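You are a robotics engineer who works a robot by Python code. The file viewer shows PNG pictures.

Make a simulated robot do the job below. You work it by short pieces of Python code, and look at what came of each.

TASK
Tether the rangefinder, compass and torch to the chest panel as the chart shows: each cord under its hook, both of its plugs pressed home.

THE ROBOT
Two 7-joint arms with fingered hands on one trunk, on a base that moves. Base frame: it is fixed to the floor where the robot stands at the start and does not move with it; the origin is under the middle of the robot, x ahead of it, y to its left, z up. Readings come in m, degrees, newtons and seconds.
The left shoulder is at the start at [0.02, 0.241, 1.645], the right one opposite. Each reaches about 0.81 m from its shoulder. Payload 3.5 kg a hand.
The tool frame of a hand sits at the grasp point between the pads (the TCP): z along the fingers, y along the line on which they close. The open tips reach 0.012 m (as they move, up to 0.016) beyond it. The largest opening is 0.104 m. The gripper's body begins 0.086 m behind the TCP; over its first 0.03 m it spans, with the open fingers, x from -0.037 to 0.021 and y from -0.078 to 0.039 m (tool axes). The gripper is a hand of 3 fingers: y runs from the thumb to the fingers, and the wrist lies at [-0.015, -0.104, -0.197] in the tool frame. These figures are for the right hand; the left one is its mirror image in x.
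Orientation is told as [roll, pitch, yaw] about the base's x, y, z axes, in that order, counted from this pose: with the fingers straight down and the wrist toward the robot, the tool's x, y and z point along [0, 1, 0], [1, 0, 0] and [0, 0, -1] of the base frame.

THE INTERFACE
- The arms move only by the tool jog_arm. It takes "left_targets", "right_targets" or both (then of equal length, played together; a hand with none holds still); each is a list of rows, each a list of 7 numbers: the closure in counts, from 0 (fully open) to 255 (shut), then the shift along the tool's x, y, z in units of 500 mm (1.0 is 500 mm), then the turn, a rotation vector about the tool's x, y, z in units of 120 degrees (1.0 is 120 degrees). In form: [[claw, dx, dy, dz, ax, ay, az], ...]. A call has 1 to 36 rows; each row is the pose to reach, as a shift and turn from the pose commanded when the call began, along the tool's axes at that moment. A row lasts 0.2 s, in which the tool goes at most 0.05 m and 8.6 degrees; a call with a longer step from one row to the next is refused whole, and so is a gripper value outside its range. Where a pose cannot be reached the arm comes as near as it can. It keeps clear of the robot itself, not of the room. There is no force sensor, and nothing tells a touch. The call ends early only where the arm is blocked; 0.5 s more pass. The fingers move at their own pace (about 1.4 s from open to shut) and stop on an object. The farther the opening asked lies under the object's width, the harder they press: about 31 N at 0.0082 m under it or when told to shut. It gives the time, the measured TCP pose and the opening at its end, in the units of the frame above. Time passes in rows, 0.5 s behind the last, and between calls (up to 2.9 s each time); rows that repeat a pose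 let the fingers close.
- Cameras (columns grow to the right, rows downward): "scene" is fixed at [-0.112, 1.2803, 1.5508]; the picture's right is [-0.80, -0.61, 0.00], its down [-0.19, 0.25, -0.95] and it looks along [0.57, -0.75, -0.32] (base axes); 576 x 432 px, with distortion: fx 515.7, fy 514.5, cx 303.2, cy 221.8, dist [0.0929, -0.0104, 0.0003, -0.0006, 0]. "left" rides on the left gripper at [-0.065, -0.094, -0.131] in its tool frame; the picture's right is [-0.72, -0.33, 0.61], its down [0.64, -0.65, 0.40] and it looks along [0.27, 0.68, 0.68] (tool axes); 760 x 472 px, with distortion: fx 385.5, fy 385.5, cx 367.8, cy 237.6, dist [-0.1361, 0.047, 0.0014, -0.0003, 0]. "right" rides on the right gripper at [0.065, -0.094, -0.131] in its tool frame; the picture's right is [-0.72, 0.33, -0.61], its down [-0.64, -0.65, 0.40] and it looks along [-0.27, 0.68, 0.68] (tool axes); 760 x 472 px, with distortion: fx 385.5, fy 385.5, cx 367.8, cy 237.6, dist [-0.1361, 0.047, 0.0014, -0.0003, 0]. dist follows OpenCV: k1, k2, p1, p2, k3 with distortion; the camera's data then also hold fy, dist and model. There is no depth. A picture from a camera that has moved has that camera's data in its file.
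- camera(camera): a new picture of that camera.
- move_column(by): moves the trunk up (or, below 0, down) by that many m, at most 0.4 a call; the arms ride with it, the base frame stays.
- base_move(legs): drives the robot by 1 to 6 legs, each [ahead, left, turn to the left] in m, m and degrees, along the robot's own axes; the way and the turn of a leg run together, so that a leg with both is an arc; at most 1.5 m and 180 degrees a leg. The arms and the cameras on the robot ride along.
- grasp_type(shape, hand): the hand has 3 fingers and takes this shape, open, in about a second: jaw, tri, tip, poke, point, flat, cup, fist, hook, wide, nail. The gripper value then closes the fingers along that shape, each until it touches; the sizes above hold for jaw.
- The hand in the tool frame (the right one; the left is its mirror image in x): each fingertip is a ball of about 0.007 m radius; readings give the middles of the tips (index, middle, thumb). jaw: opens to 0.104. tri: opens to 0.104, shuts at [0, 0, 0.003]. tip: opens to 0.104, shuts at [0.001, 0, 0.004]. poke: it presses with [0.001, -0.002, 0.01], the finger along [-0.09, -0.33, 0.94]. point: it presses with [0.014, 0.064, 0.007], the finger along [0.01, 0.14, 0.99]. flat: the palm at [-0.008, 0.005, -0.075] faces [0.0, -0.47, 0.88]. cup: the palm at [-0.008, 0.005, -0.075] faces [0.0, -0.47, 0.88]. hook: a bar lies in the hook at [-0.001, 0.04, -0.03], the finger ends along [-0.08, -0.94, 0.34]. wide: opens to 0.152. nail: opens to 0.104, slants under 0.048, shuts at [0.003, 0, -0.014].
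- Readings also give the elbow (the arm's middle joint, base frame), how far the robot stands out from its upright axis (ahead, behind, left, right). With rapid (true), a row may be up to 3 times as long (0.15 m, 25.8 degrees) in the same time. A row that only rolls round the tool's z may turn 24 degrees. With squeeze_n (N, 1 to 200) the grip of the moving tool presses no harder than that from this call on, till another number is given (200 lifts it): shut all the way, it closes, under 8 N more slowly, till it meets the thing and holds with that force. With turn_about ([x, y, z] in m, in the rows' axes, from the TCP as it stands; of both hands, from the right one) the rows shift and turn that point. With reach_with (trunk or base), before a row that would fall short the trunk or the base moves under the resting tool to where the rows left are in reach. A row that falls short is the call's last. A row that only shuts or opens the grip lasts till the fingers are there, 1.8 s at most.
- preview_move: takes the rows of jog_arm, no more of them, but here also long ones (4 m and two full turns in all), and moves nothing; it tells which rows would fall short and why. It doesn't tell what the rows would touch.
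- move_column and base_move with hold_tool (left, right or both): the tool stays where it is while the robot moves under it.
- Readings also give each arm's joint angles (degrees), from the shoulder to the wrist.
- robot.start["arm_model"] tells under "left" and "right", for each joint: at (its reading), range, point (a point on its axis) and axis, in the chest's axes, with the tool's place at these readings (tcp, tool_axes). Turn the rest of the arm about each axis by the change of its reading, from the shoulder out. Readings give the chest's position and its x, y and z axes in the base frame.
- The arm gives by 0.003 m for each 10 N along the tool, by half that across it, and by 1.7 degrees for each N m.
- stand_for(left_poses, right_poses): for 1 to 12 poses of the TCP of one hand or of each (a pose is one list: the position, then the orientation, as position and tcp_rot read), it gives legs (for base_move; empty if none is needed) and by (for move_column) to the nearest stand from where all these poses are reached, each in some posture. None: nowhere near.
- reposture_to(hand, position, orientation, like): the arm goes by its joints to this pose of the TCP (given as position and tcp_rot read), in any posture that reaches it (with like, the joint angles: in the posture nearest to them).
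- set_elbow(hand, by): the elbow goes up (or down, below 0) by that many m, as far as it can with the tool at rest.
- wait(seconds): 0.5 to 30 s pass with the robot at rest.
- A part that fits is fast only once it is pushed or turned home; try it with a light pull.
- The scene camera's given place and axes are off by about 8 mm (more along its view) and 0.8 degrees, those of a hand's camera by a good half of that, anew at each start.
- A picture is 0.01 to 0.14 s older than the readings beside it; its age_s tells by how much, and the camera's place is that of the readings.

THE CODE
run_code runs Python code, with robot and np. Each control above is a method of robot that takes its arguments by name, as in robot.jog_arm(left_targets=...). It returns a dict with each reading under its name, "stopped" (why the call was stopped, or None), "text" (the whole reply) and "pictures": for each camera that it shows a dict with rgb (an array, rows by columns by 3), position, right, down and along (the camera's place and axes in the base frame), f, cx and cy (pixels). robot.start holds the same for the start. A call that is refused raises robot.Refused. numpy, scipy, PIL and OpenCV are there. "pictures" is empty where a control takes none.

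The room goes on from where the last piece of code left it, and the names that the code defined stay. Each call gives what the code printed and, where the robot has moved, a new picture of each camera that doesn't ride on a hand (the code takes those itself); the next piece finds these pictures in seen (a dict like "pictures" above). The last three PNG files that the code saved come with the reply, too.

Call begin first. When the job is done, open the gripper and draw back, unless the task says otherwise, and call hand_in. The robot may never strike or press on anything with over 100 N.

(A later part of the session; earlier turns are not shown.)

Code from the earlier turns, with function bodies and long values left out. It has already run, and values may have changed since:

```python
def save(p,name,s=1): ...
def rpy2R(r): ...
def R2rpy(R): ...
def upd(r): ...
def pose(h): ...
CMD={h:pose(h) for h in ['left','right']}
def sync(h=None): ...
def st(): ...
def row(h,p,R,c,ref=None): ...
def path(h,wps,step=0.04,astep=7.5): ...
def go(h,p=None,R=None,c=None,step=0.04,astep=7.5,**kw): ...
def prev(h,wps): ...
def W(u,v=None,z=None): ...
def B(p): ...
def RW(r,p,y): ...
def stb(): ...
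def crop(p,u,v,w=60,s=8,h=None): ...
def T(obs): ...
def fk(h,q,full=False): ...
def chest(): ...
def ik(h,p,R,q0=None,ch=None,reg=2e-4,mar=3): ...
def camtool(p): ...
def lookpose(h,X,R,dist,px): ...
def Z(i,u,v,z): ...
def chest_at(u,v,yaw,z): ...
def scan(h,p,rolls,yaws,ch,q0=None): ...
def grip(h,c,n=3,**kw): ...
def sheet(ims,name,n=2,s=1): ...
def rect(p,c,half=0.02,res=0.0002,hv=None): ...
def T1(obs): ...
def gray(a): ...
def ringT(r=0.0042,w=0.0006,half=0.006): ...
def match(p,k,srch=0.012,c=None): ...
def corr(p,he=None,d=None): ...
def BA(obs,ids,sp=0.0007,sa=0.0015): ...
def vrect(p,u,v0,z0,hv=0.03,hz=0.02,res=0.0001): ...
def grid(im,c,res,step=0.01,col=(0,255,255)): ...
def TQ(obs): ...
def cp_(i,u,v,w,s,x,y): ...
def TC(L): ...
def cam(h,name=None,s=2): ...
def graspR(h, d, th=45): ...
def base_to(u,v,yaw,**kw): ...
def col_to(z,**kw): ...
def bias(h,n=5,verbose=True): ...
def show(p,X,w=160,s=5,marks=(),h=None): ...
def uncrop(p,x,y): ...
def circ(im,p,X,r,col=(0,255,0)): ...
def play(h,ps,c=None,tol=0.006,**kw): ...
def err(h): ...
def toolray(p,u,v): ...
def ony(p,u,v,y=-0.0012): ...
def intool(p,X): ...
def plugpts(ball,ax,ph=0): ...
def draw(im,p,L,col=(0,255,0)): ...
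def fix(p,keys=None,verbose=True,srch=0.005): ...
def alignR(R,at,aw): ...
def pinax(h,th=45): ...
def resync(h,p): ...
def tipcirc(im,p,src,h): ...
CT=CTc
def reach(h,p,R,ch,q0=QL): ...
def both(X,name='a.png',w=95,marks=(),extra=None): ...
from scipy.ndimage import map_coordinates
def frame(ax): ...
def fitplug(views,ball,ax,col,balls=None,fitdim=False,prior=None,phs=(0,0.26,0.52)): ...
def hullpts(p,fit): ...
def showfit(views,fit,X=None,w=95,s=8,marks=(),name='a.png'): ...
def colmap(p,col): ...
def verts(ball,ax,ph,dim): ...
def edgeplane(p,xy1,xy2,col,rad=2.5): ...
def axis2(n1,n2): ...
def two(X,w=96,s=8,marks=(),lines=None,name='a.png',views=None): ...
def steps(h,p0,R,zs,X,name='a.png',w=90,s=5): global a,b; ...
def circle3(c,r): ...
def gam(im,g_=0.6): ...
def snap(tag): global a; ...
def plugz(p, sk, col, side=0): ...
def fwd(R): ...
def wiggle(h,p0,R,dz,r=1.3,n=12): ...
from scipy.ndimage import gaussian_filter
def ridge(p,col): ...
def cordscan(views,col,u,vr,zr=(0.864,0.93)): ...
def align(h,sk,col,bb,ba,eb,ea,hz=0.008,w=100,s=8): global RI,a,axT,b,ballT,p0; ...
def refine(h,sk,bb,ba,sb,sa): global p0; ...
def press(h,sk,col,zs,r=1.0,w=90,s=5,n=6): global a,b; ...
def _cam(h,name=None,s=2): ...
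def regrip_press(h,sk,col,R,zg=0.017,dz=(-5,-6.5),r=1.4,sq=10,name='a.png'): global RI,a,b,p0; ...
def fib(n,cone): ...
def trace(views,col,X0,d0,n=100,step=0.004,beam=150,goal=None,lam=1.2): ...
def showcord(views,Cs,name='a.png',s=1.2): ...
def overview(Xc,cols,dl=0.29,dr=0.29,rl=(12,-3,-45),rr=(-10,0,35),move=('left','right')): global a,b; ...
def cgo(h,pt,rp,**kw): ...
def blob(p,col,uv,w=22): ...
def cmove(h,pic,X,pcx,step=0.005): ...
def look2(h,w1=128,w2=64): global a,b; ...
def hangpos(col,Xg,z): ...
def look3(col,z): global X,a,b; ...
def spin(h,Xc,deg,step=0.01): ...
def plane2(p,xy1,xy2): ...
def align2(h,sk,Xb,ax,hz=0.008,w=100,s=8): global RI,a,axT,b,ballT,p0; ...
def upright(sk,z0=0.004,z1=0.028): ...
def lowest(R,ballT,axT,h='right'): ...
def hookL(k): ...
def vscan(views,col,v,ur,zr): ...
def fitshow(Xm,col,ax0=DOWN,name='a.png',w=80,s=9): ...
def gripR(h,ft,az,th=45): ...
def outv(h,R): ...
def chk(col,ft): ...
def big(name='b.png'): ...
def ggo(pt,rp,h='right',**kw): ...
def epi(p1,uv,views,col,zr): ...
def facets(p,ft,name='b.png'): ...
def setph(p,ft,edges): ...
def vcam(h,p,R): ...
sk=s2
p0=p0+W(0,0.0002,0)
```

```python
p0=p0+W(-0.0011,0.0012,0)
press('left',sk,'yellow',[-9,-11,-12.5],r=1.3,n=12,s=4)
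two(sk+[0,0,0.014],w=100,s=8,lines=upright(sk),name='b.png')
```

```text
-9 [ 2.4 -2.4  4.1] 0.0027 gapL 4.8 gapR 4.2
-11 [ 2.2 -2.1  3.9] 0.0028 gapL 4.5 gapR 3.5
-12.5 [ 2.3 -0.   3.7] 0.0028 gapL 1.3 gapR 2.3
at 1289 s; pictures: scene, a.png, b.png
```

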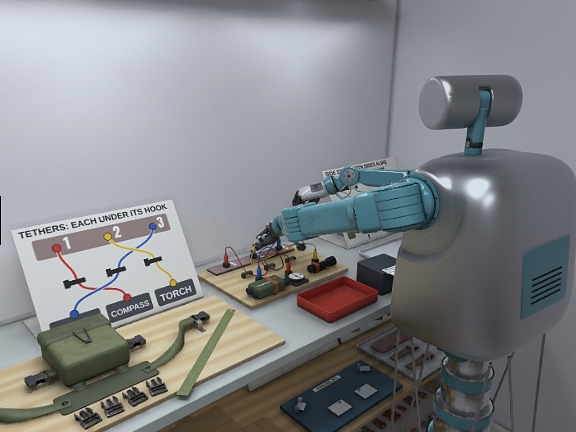

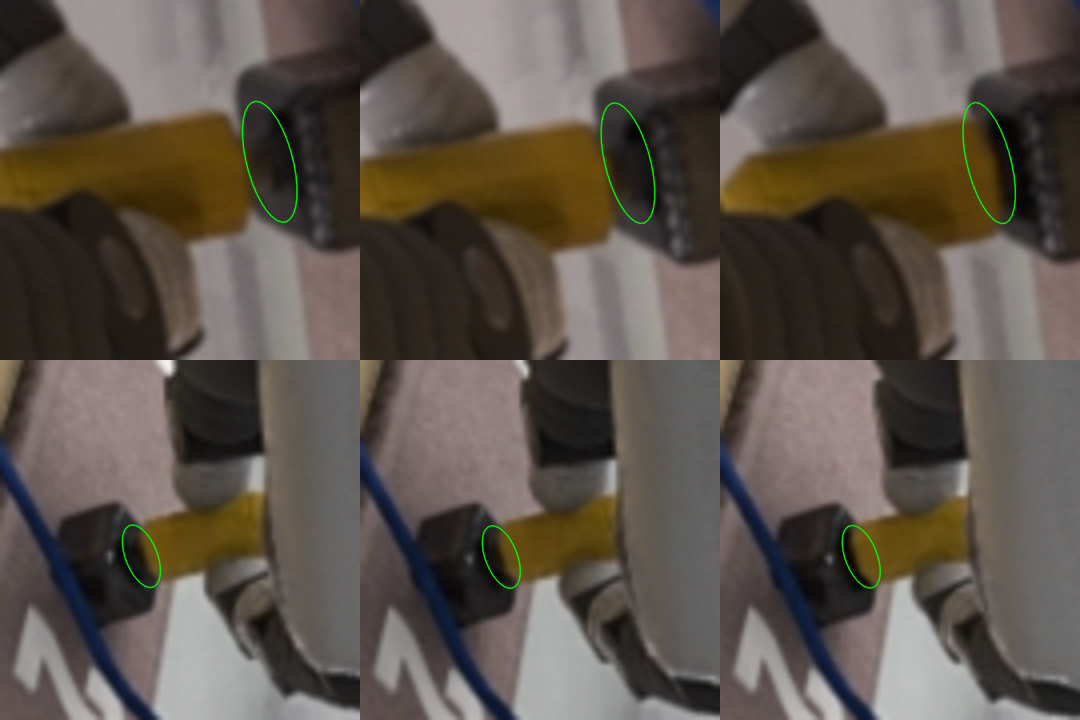

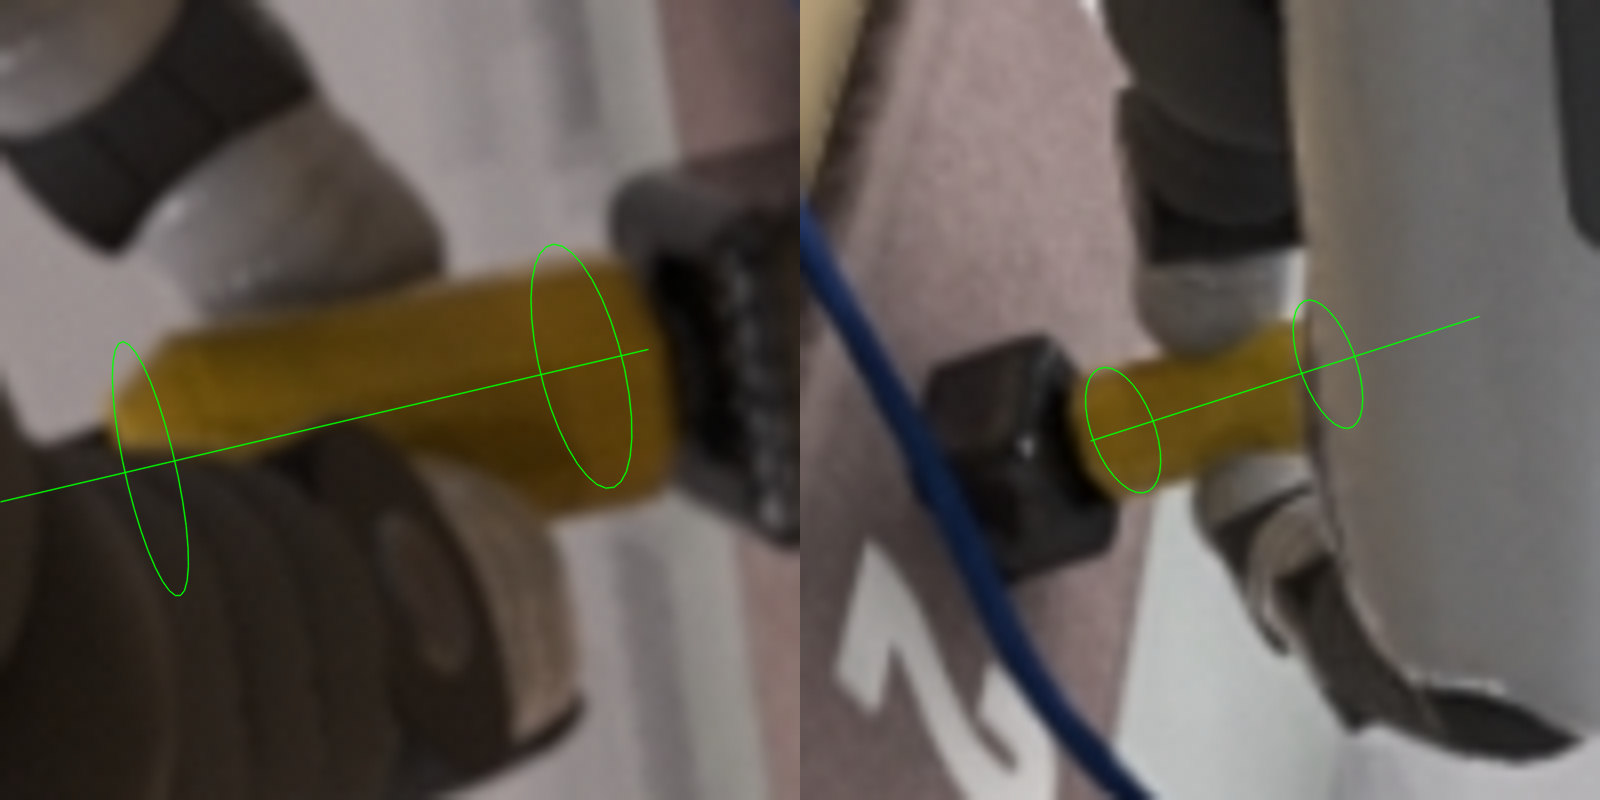

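```python
p0=p0+W(-0.0006,0.0008,0)
press('left',sk,'yellow',[-14,-15.5,-17],r=1.2,n=12,s=4)
two(sk+[0,0,0.014],w=100,s=8,lines=upright(sk,0,0.024),name='b.png')
```

```text
-14 [ 1.4 -0.4  4.2] 0.0028 gapL 1.2 gapR 0.3
-15.5 [ 1.6 -1.7  4. ] 0.0031 gapL -0.1 gapR -0.4
-17 [ 1.5 -1.3  6. ] 0.0031 gapL 0.0 gapR -0.4
at 1302 s; pictures: scene, a.png, b.png
```

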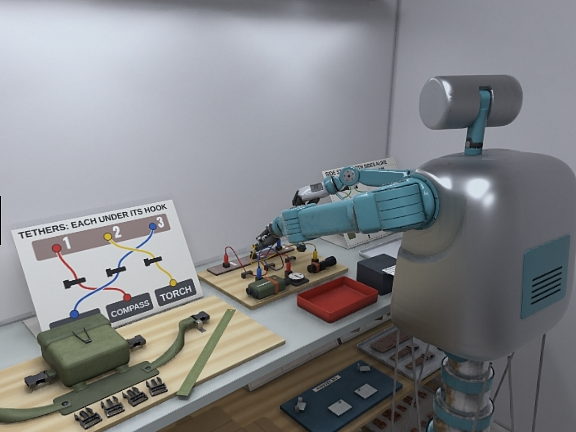

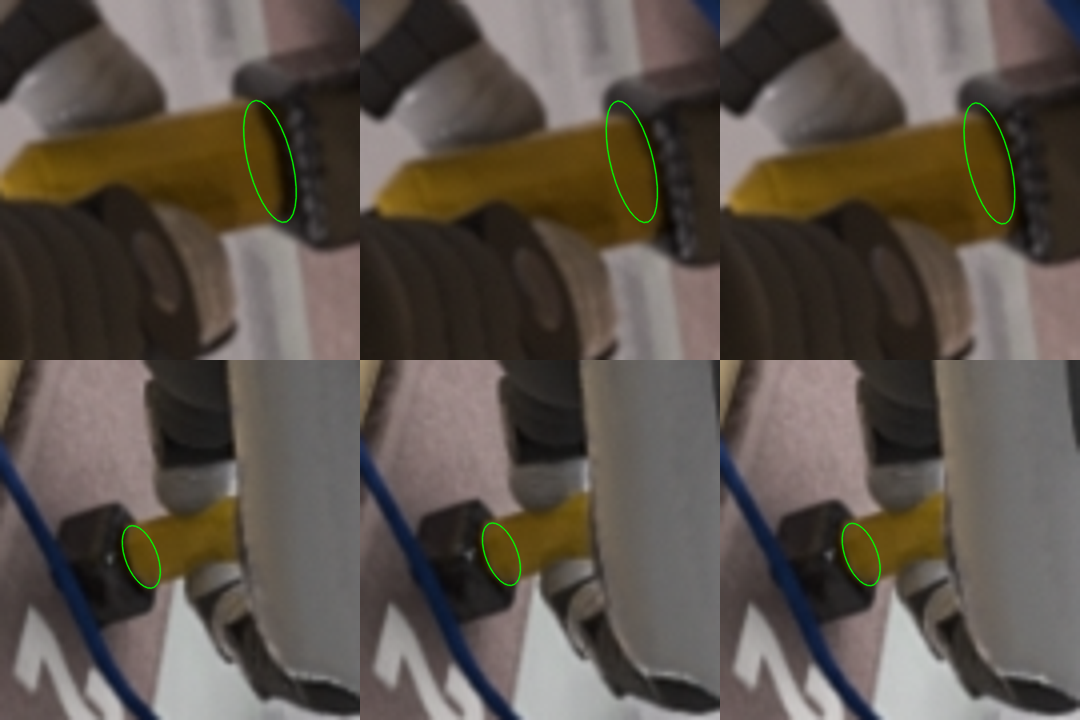

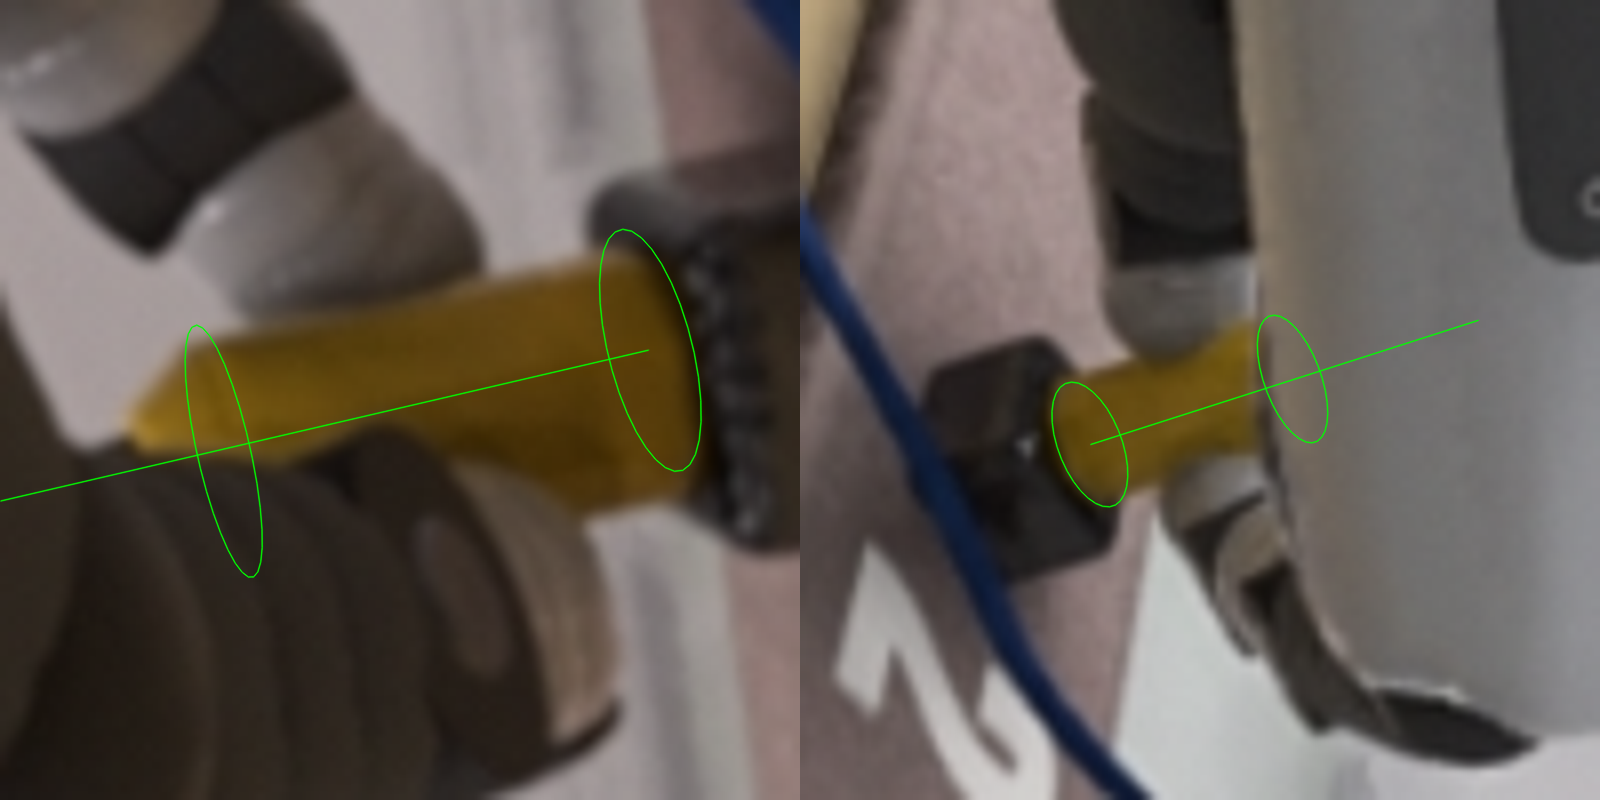

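```python
go('left',p0+[0,0,-0.012],RI,step=0.002,tol=0.02)
grip('left',197,4)
go('left',CMD['left'][0]-outv('left',RI)*0.012+[0,0,0.004],RI,step=0.004)
go('left',CMD['left'][0]-outv('left',RI)*0.016+[0,0,0.014],RI,step=0.005)
b=fix(cam('left'));a=fix(cam('right'));sc=cam('scene')
save(np.vstack([np.hstack([b['rgb'],a['rgb']]),np.hstack([np.array(crop(p,275,245,152,5,100)[0]) for p in (sc,sc)])]),'c.png')
```

```text
left gap 0.0257 [[0.0, 0.0183, 0.0043], [0.0092, -0.0042, -0.0464], [-0.0005, -0.0198, 0.0024]]
nofix ['n3']
fix ['n2', 'n3'] [ 0.4 -0.5 -0.5] [-0.01 -0.   -0.03] res 0.125
at 1310 s; pictures: scene, c.png
```

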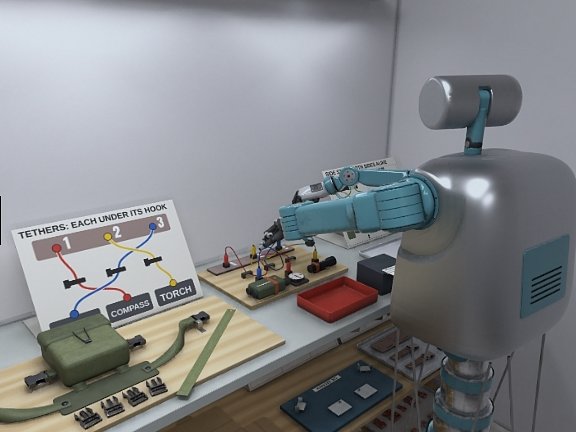

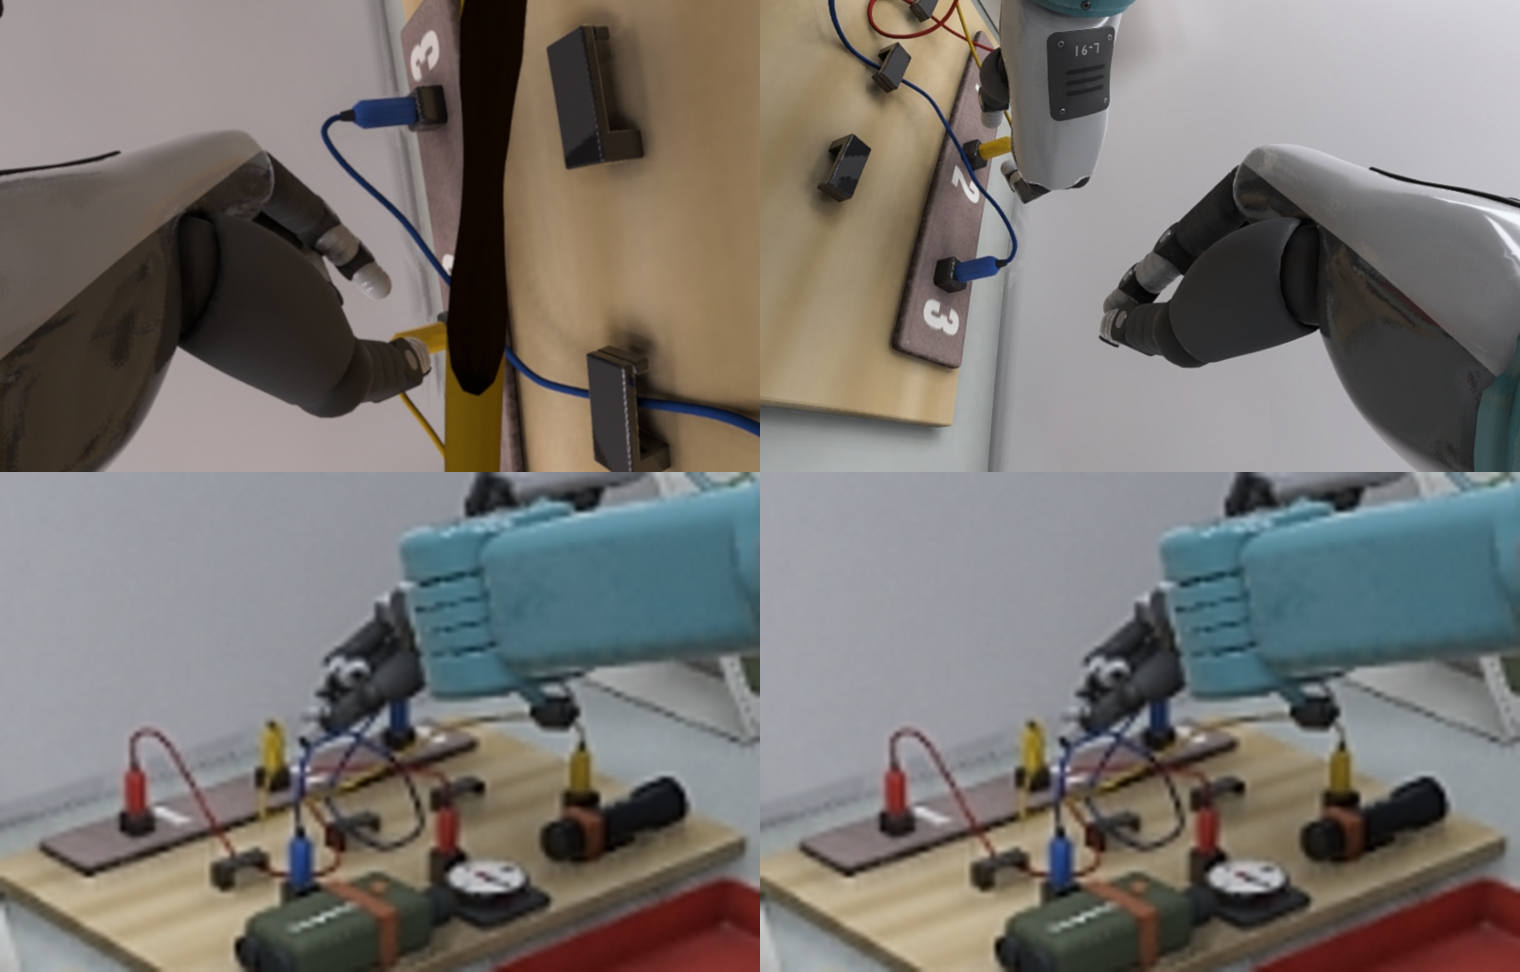

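```python
go('left',CMD['left'][0]+[0,0,0.02],RI,step=0.004);b1=cam('left');sc1=cam('scene')
go('left',CMD['left'][0]+[0,0,0.04],RI,step=0.006)
b=fix(cam('left'));sc=cam('scene')
save(np.vstack([np.hstack([b1['rgb'],b['rgb']]),np.hstack([np.array(crop(p,275,245,152,5,100)[0]) for p in (sc1,sc)])]),'c.png')
```

```text
fix ['n1', 'n3'] [-0.9 -0.8  0.2] [-0.05  0.02  0.02] res 0.05
at 1316 s; pictures: scene, c.png
```

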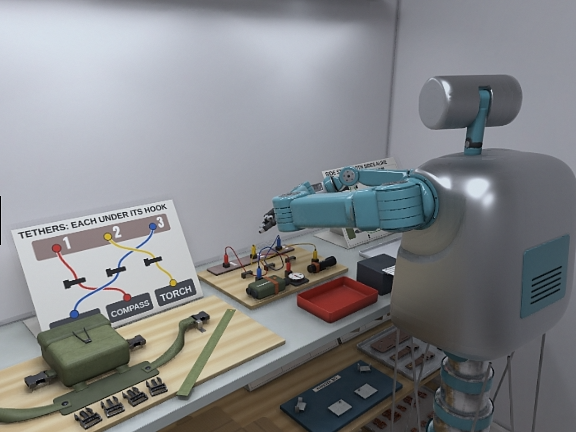

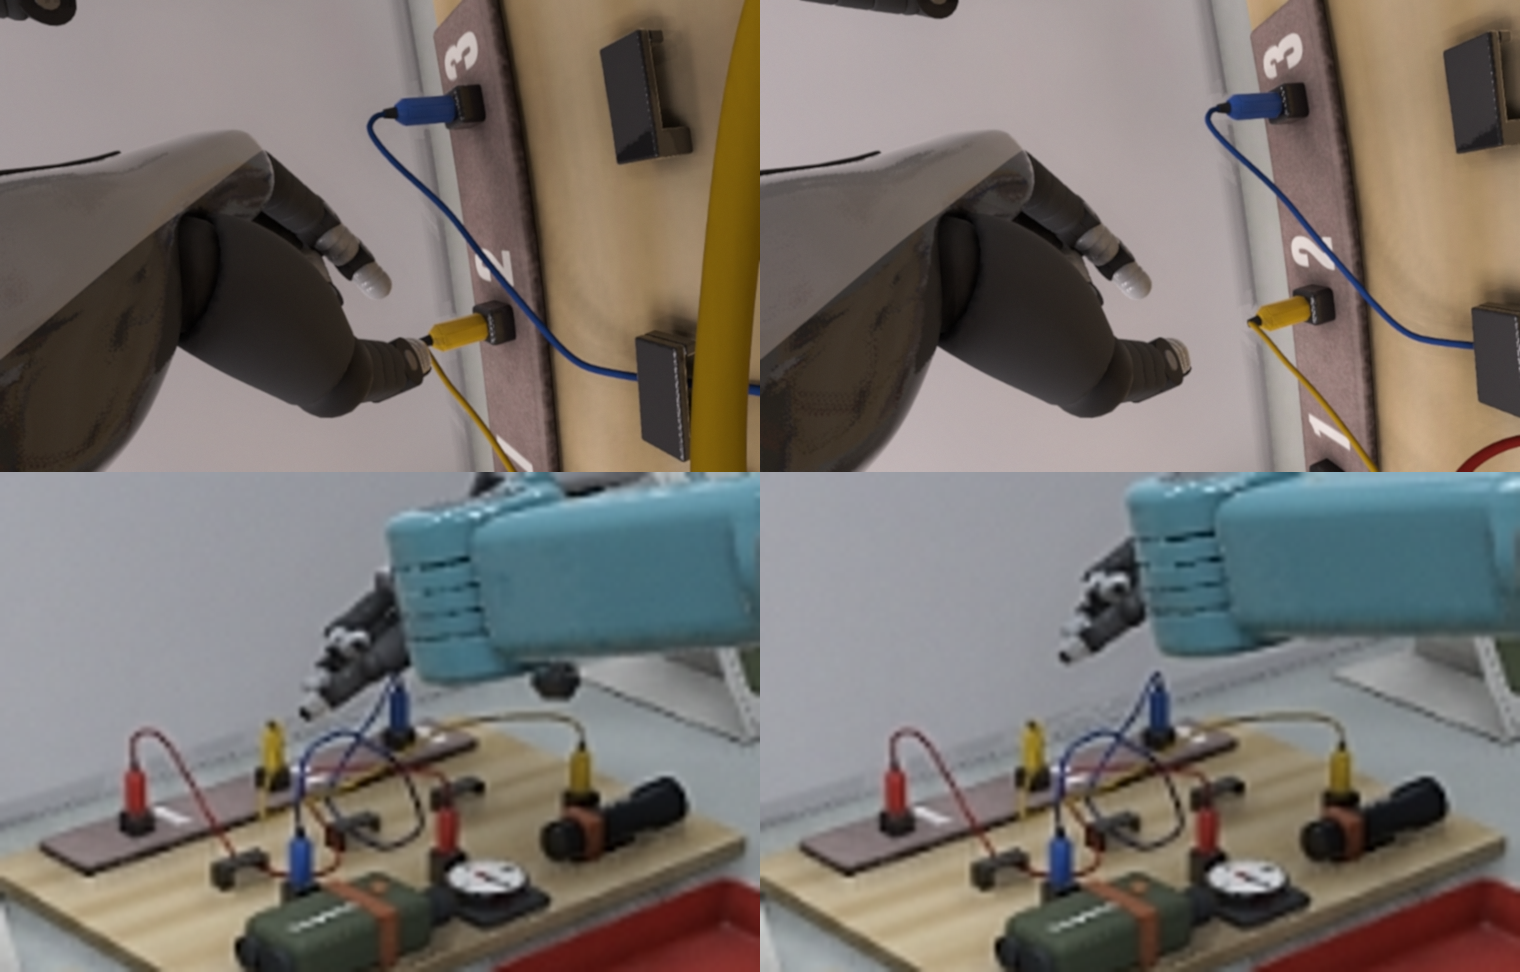

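```python
sync()
Xc=W(0.83,0.27,0.91)
RV=RW(20,-5,-60);pV=lookpose('left',Xc,RV,0.33,(575,230));print(B(pV),B(pV+RV@CT['left'][0]))
RV2=RW(-10,-5,45);pV2=lookpose('right',Xc,RV2,0.36,(175,230));print(B(pV2),B(pV2+RV2@CT['right'][0]))
t1=prev('left',[(W(0.88,0.28,1.06),RW(40,0,-45)),(pV,RV)]).split('\n')[0];print(t1)
if 'every' in t1: play('left',path('left',[(W(0.88,0.28,1.06),RW(40,0,-45)),(pV,RV)],0.02,5))
t2=prev('right',[(pV2,RV2)]).split('\n')[0];print(t2)
if 'every' in t2: go('right',pV2,RV2,step=0.02,astep=5)
b=fix(cam('left'));a=fix(cam('right'));save(np.hstack([b['rgb'],a['rgb']]),'c.png');stb()
```

```text
[0.8174 0.3599 1.092 ] [0.6874 0.3904 1.1822]
[0.8092 0.1537 1.1017] [0.6746 0.1431 1.2089]
every row is in reach
every row is in reach
fix ['n1', 'n2'] [-0.4  0.4  0.5] [-0.01  0.01  0.02] res 0.275
fix ['n1', 'n2', 'n3', 'btn'] [2.1 1.  0.7] [ 0.07 -0.09 -0.02] res 0.175
left B [0.8166 0.3588 1.0912] [ 19.8  -5.1 -60. ] gap 0.0256 tip q [86.9, 51.0, -71.0, 91.6, 80.2, -56.4, -22.0] elb [0.49  0.604 1.216]
right B [0.8092 0.1531 1.102 ] [-10.2  -5.2  44.8] gap 0.0 tip q [95.4, 11.1, -79.6, 72.1, 67.8, -60.3, 12.4] elb [ 0.533 -0.131  1.241]
t 1323.1 base [0.1946 0.1628] -4.0 chest [0.2319 0.1602 1.2414] [0.9614, -0.256, -0.1009] [-0.335, 0.42] [0.644, 0.24, 0.53, 0.34]
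at 1324 s; pictures: scene, c.png
```

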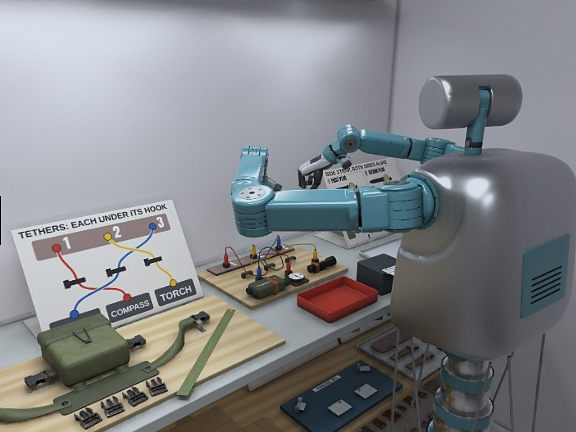

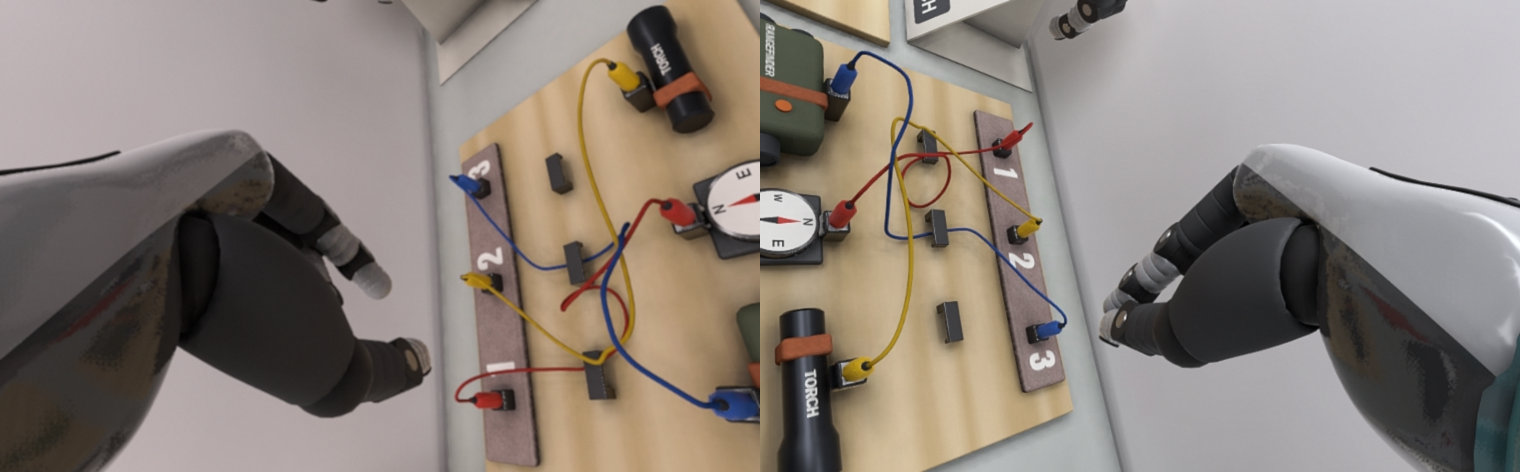

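```python
save(np.hstack([np.array(crop(b,590,290,190,4)[0]),np.array(crop(a,160,180,190,4)[0])]),'a.png')
print('yellow')
for uv in [(122,356),(143,325),(150,280),(150,235),(146,200),(138,165),(133,135),(141,120),(160,125),(180,142),(210,167),(245,197)]:
    print(uv,epi(a,uv,[b],'yellow',(0.866,0.99)))
print('blue')
for uv in [(125,61),(145,80),(151,105),(140,140),(130,180),(128,220),(140,238),(200,229),(225,243),(270,285)]:
    print(uv,epi(a,uv,[b],'blue',(0.866,0.99)))
print('red')
for uv in [(105,188),(125,168),(150,156),(175,154),(189,170),(180,198),(160,207),(143,180)]:
    print(uv,epi(a,uv,[b],'red',(0.866,0.99)))
```

```text
yellow
(122, 356) (array([0.7631, 0.1671, 0.9436]), 0.601)
(143, 325) (array([0.7775, 0.1847, 0.945 ]), 0.674)
(150, 280) (array([0.8186, 0.2368, 0.866 ]), 0.764)
(150, 235) (array([0.7842, 0.2439, 0.9552]), 0.726)
(146, 200) (array([0.7706, 0.255 , 0.9854]), 0.759)
(138, 165) (array([0.8108, 0.3436, 0.8802]), 0.768)
(133, 135) (array([0.789 , 0.3427, 0.9266]), 0.779)
(141, 120) (array([0.7953, 0.3576, 0.9292]), 0.795)
(160, 125) (array([0.8172, 0.3664, 0.9176]), 0.813)
(180, 142) (array([0.8415, 0.3615, 0.906 ]), 0.68)
(210, 167) (array([0.8689, 0.338 , 0.9092]), 0.618)
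(245, 197) (array([0.8989, 0.3058, 0.9172]), 0.588)
blue
(125, 61) (array([0.7706, 0.3822, 0.9636]), 0.602)
(145, 80) (array([0.7833, 0.3661, 0.9678]), 0.613)
(151, 105) (array([0.7874, 0.345 , 0.9664]), 0.593)
(140, 140) (array([0.8124, 0.3688, 0.8844]), 0.6)
(130, 180) (array([0.7819, 0.2965, 0.9336]), 0.424)
(128, 220) (array([0.7908, 0.2779, 0.9008]), 0.332)
(140, 238) (array([0.8133, 0.2764, 0.866 ]), 0.0)
(200, 229) (array([0.867 , 0.2837, 0.8794]), 0.187)
(225, 243) (array([0.8893, 0.268 , 0.885 ]), 0.15)
(270, 285) (array([0.8926, 0.209 , 0.9386]), 0.695)
red
(105, 188) (array([0.7622, 0.2844, 0.9386]), 0.861)
(125, 168) (array([0.7754, 0.3011, 0.9422]), 0.707)
(150, 156) (array([0.7952, 0.3159, 0.9416]), 0.829)
(175, 154) (array([0.8193, 0.3264, 0.936 ]), 1.003)
(189, 170) (array([0.8439, 0.3278, 0.9128]), 0.771)
(180, 198) (array([0.8475, 0.313 , 0.8836]), 1.007)
(160, 207) (array([0.827 , 0.3012, 0.8832]), 0.922)
(143, 180) (array([0.8114, 0.3244, 0.8874]), 0.681)
at 1324 s; pictures: a.png
```

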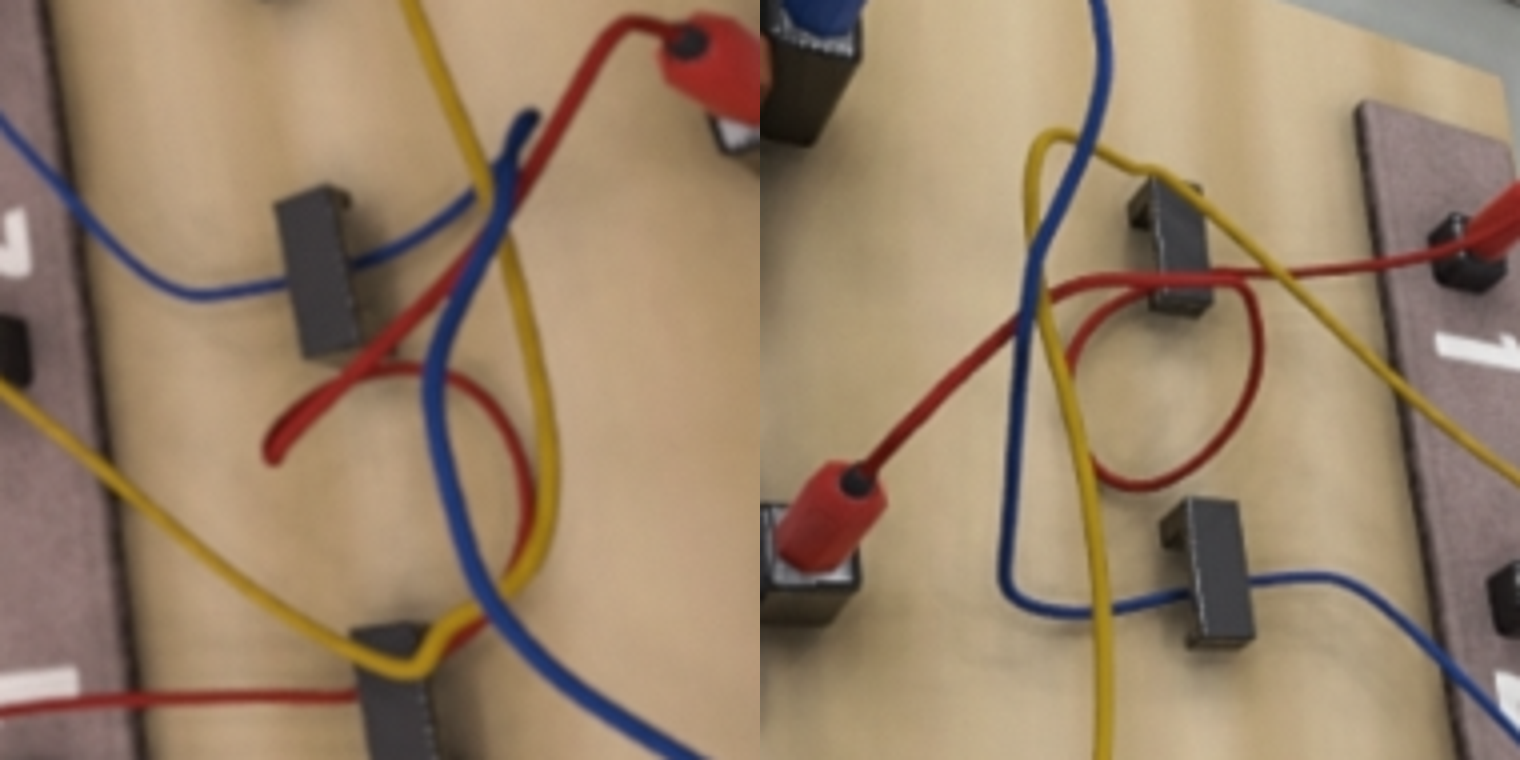

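```python
m=colmap(a,'yellow')
for x in range(144,182,4):
    yy=np.arange(112,150,0.2);pr_=map_coordinates(m,[yy,np.full_like(yy,x)],order=1);y=yy[np.argmax(gaussian_filter(pr_,3))]
    print(x,round(y,1),epi(a,(x,y),[b],'yellow',(0.895,0.94)))
for p,rp in [((0.813,0.365,0.92),(-8,0,-85)),((0.86,0.30,1.02),(0,-5,-70)),((0.87,0.21,1.01),(0,-10,-50)),((0.878,0.172,0.885),(5,-10,-40)),((0.878,0.172,0.885),(10,-15,-45))]:
    q,e,ea,pts=ik('left',W(*p),RW(*rp));print(p,rp,q.round(0),round(e,4),round(ea,1),B(pts[3]).round(2))
```

```text
144 112.0 (array([0.7946, 0.3601, 0.9374]), 0.551)
148 130.0 (array([0.814 , 0.3712, 0.8996]), 0.31)
152 123.2 (array([0.8073, 0.3618, 0.9232]), 0.723)
156 125.4 (array([0.8123, 0.363 , 0.92  ]), 0.792)
160 126.8 (array([0.8182, 0.3661, 0.9154]), 0.809)
164 127.2 (array([0.8233, 0.3688, 0.9128]), 0.764)
168 129.6 (array([0.8274, 0.3678, 0.912 ]), 0.721)
172 132.6 (array([0.8315, 0.3662, 0.9112]), 0.702)
176 135.8 (array([0.8357, 0.3642, 0.9104]), 0.716)
180 139.4 (array([0.8397, 0.3617, 0.9098]), 0.682)
(0.813, 0.365, 0.92) (-8, 0, -85) [ 81.  16. -64.  12. 103. -85. -89.] 0.0059 1.9 [0.56 0.44 1.18]
(0.86, 0.3, 1.02) (0, -5, -70) [ 84.  23. -62.  39.  99. -71. -58.] 0.0 0.0 [0.56 0.47 1.19]
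(0.87, 0.21, 1.01) (0, -10, -50) [ 81.  23. -71.  59.  84. -49. -17.] 0.0 0.0 [0.56 0.47 1.18]
(0.878, 0.172, 0.885) (5, -10, -40) [ 71.  12. -75.  49.  58. -34.   3.] 0.0 0.0 [0.55 0.41 1.12]
(0.878, 0.172, 0.885) (10, -15, -45) [ 66.  14. -71.  55.  50. -30.   1.] 0.0 0.0 [0.54 0.43 1.1 ]
at 1324 s; pictures: none, as the robot has not moved
```

```python
rp=(5,-8,-70);pt=np.array([0.817,0.3655,0.917])
q,e,ea,pts=ik('left',W(*pt),RW(*rp));print(q.round(0),e,ea)
grip('left',205,2)
cgo('left',pt+[0,0,0.09],rp,step=0.02);cgo('left',pt+[0,0,0.025],rp,step=0.01)
upd(robot.wait(seconds=0.5))
b=fix(cam('left'));a=fix(cam('right'))
ims=[tipcirc(show(p,W(*pt)+[0,0,0.01],150,5,[W(*pt)]),p,b,'left') for p in (b,a)];save(np.hstack(ims),'a.png');save(np.hstack([b['rgb'],a['rgb']]),'c.png');stb()
```

```text
[ 66.  40. -61.  61. 103. -57. -64.] 1.174232742220245e-05 0.005039582991789484
left gap 0.0199 [[-0.0004, 0.017, 0.0044], [0.0092, -0.0042, -0.0464], [-0.0001, -0.0181, 0.0025]]
fix ['cc', 'btn'] [ 0.2 -0.  -0.6] [ 0.02 -0.   -0.06] res 0.175
fix ['n1', 'n2', 'n3', 'btn'] [2.1 1.1 0.6] [ 0.07 -0.09 -0.02] res 0.15
left B [0.8168 0.3643 0.9465] [  4.9  -8.  -69.9] gap 0.0196 tip q [71.1, 42.5, -66.5, 64.6, 105.9, -56.1, -60.2] elb [0.501 0.567 1.146]
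right B [0.8088 0.1535 1.1007] [-10.3  -5.1  45. ] gap 0.0 tip q [95.6, 11.1, -79.6, 72.1, 68.0, -60.4, 12.2] elb [ 0.535 -0.13   1.241]
t 1330.9 base [0.1946 0.1628] -4.0 chest [0.232  0.1601 1.2395] [0.9613, -0.256, -0.1019] [-0.335, 0.42] [0.645, 0.24, 0.495, 0.34]
at 1332 s; pictures: scene, a.png, c.png
```

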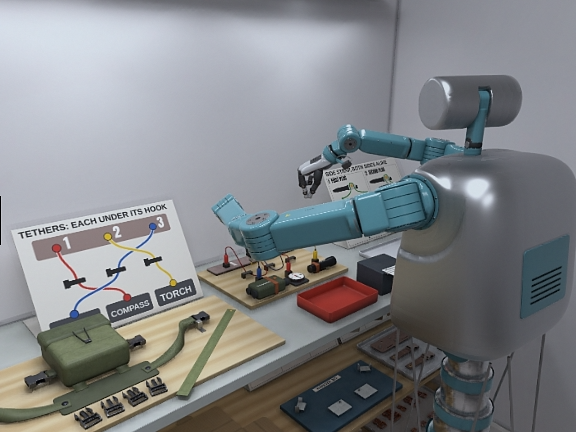

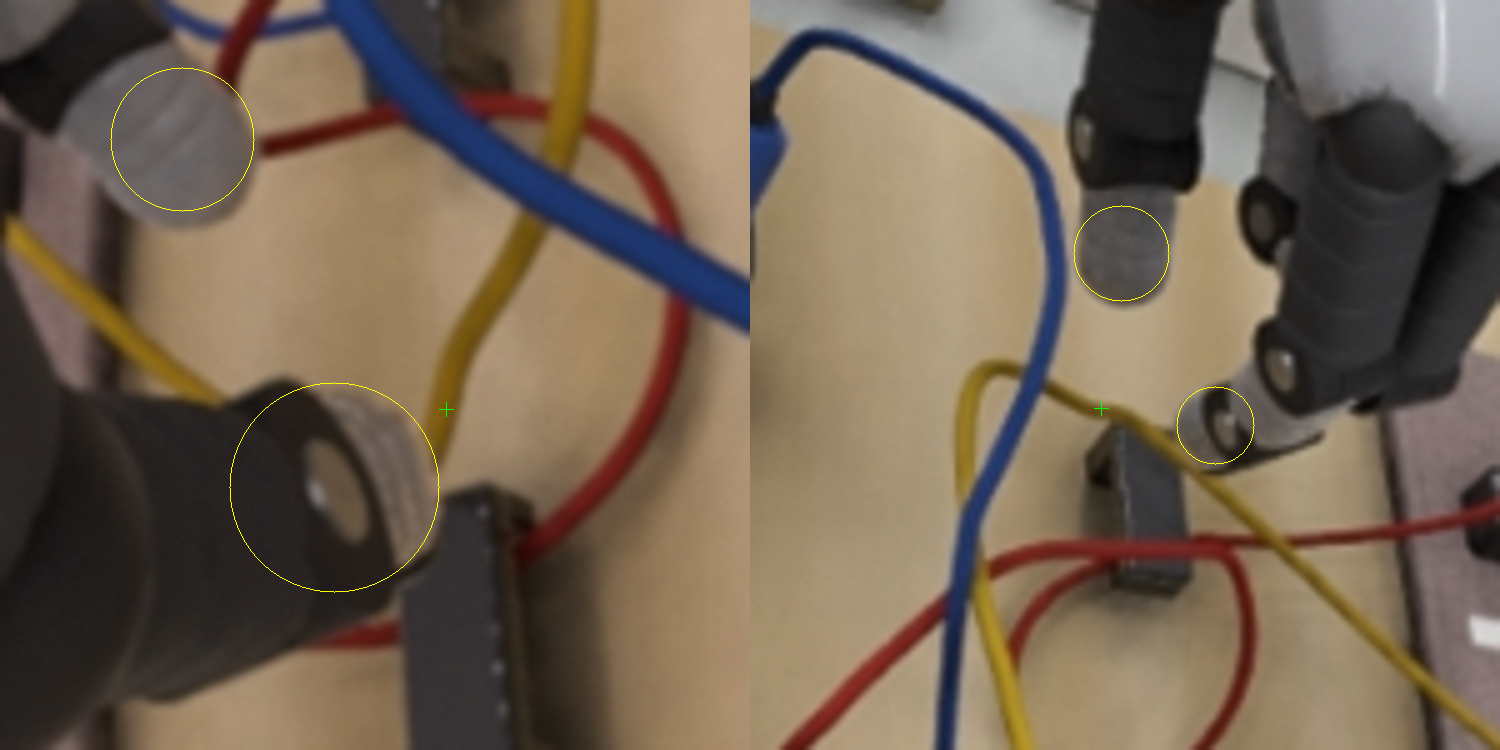

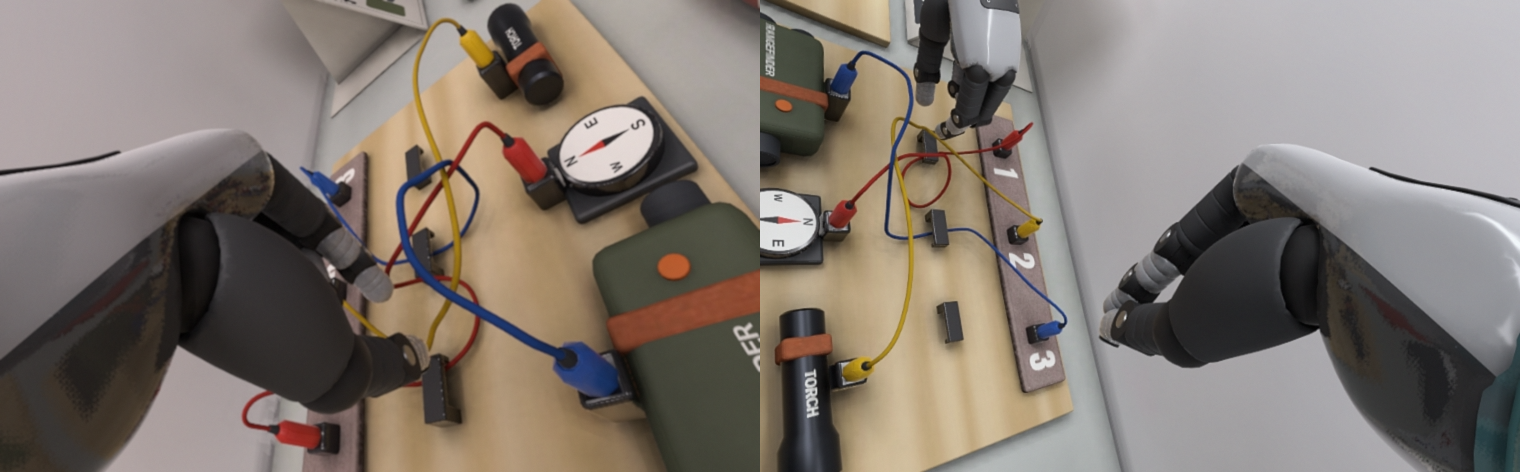

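```python
resync('left',b)
cgo('left',pt+[0,0,-0.0015],rp,step=0.005);upd(robot.wait(seconds=0.5))
b=fix(cam('left'));a=fix(cam('right'))
print(intool(b,W(*pt)))
ims=[tipcirc(show(p,W(*pt),w,s,[W(*pt)]),p,b,'left') for p,w,s in ((b,150,5),(a,75,10))];save(np.hstack(ims),'a.png')
```

```text
fix ['cc', 'btn'] [ 0.6 -0.2  0.2] [-0.01  0.02 -0.07] res 0.125
fix ['n1', 'n2', 'n3', 'btn'] [2.2 1.1 0.8] [ 0.06 -0.08 -0.01] res 0.175
[-0.002  -0.0029  0.0046]
at 1336 s; pictures: scene, a.png
```

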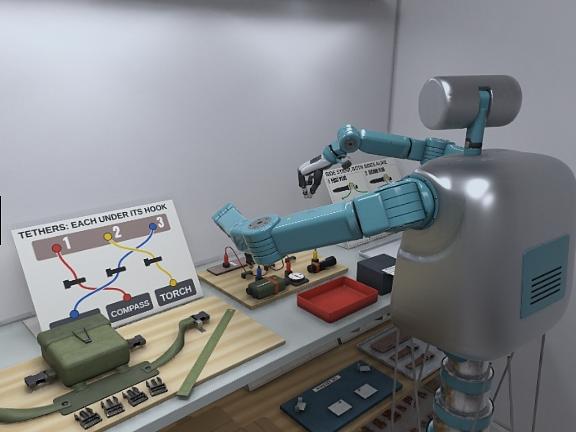

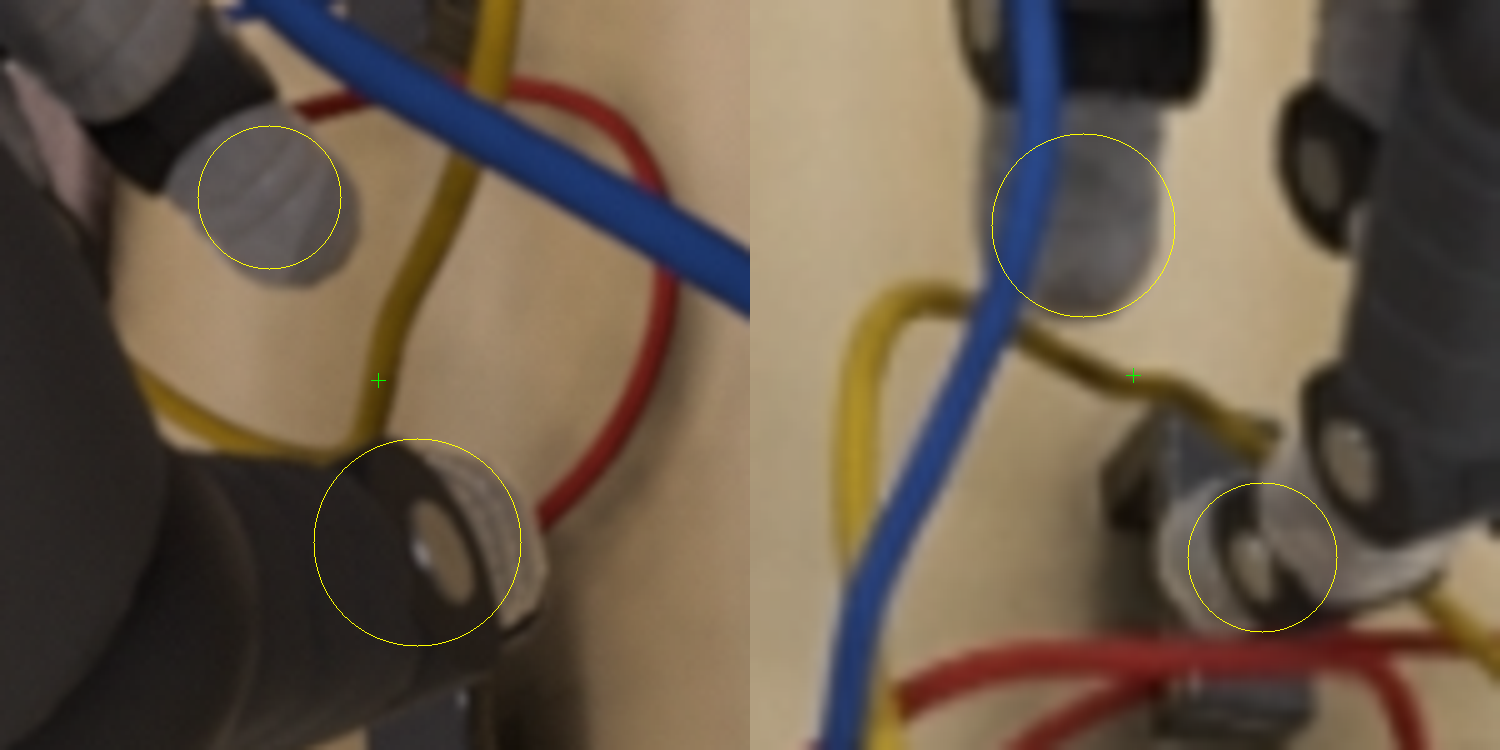

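```python
cgo('left',pt+[0,0,-0.003],rp,step=0.005)
grip('left',255,6,squeeze_n=8)
b1=fix(cam('left'));a1=fix(cam('right'))
cgo('left',pt+[0.012,-0.003,0.025],rp,step=0.005)
b=fix(cam('left'));a=fix(cam('right'))
ims=[show(p,pose('left')[0]+[0,0,-0.015],w,s) for p,w,s in ((b1,150,4),(a1,100,6),(b,150,4),(a,100,6))];save(np.vstack([np.hstack(ims[:2]),np.hstack(ims[2:])]),'a.png')
```

```text
left gap 0.0 [[-0.0013, 0.0039, 0.0044], [0.0093, -0.004, -0.0566], [0.0009, -0.0055, 0.004]]
fix ['n1', 'cc', 'btn'] [-0.2  1.1  0.3] [-0.06  0.07 -0.07] res 0.275
fix ['n1', 'n2', 'n3', 'btn'] [2.1 1.1 0.7] [ 0.07 -0.09 -0.02] res 0.175
fix ['n1', 'cc'] [-0.2 -0.6 -0.6] [-0.    0.01 -0.02] res 0.05
fix ['n2', 'n3', 'btn'] [2.3 1.3 0.6] [ 0.04 -0.05 -0.02] res 0.1
at 1344 s; pictures: scene, a.png
```

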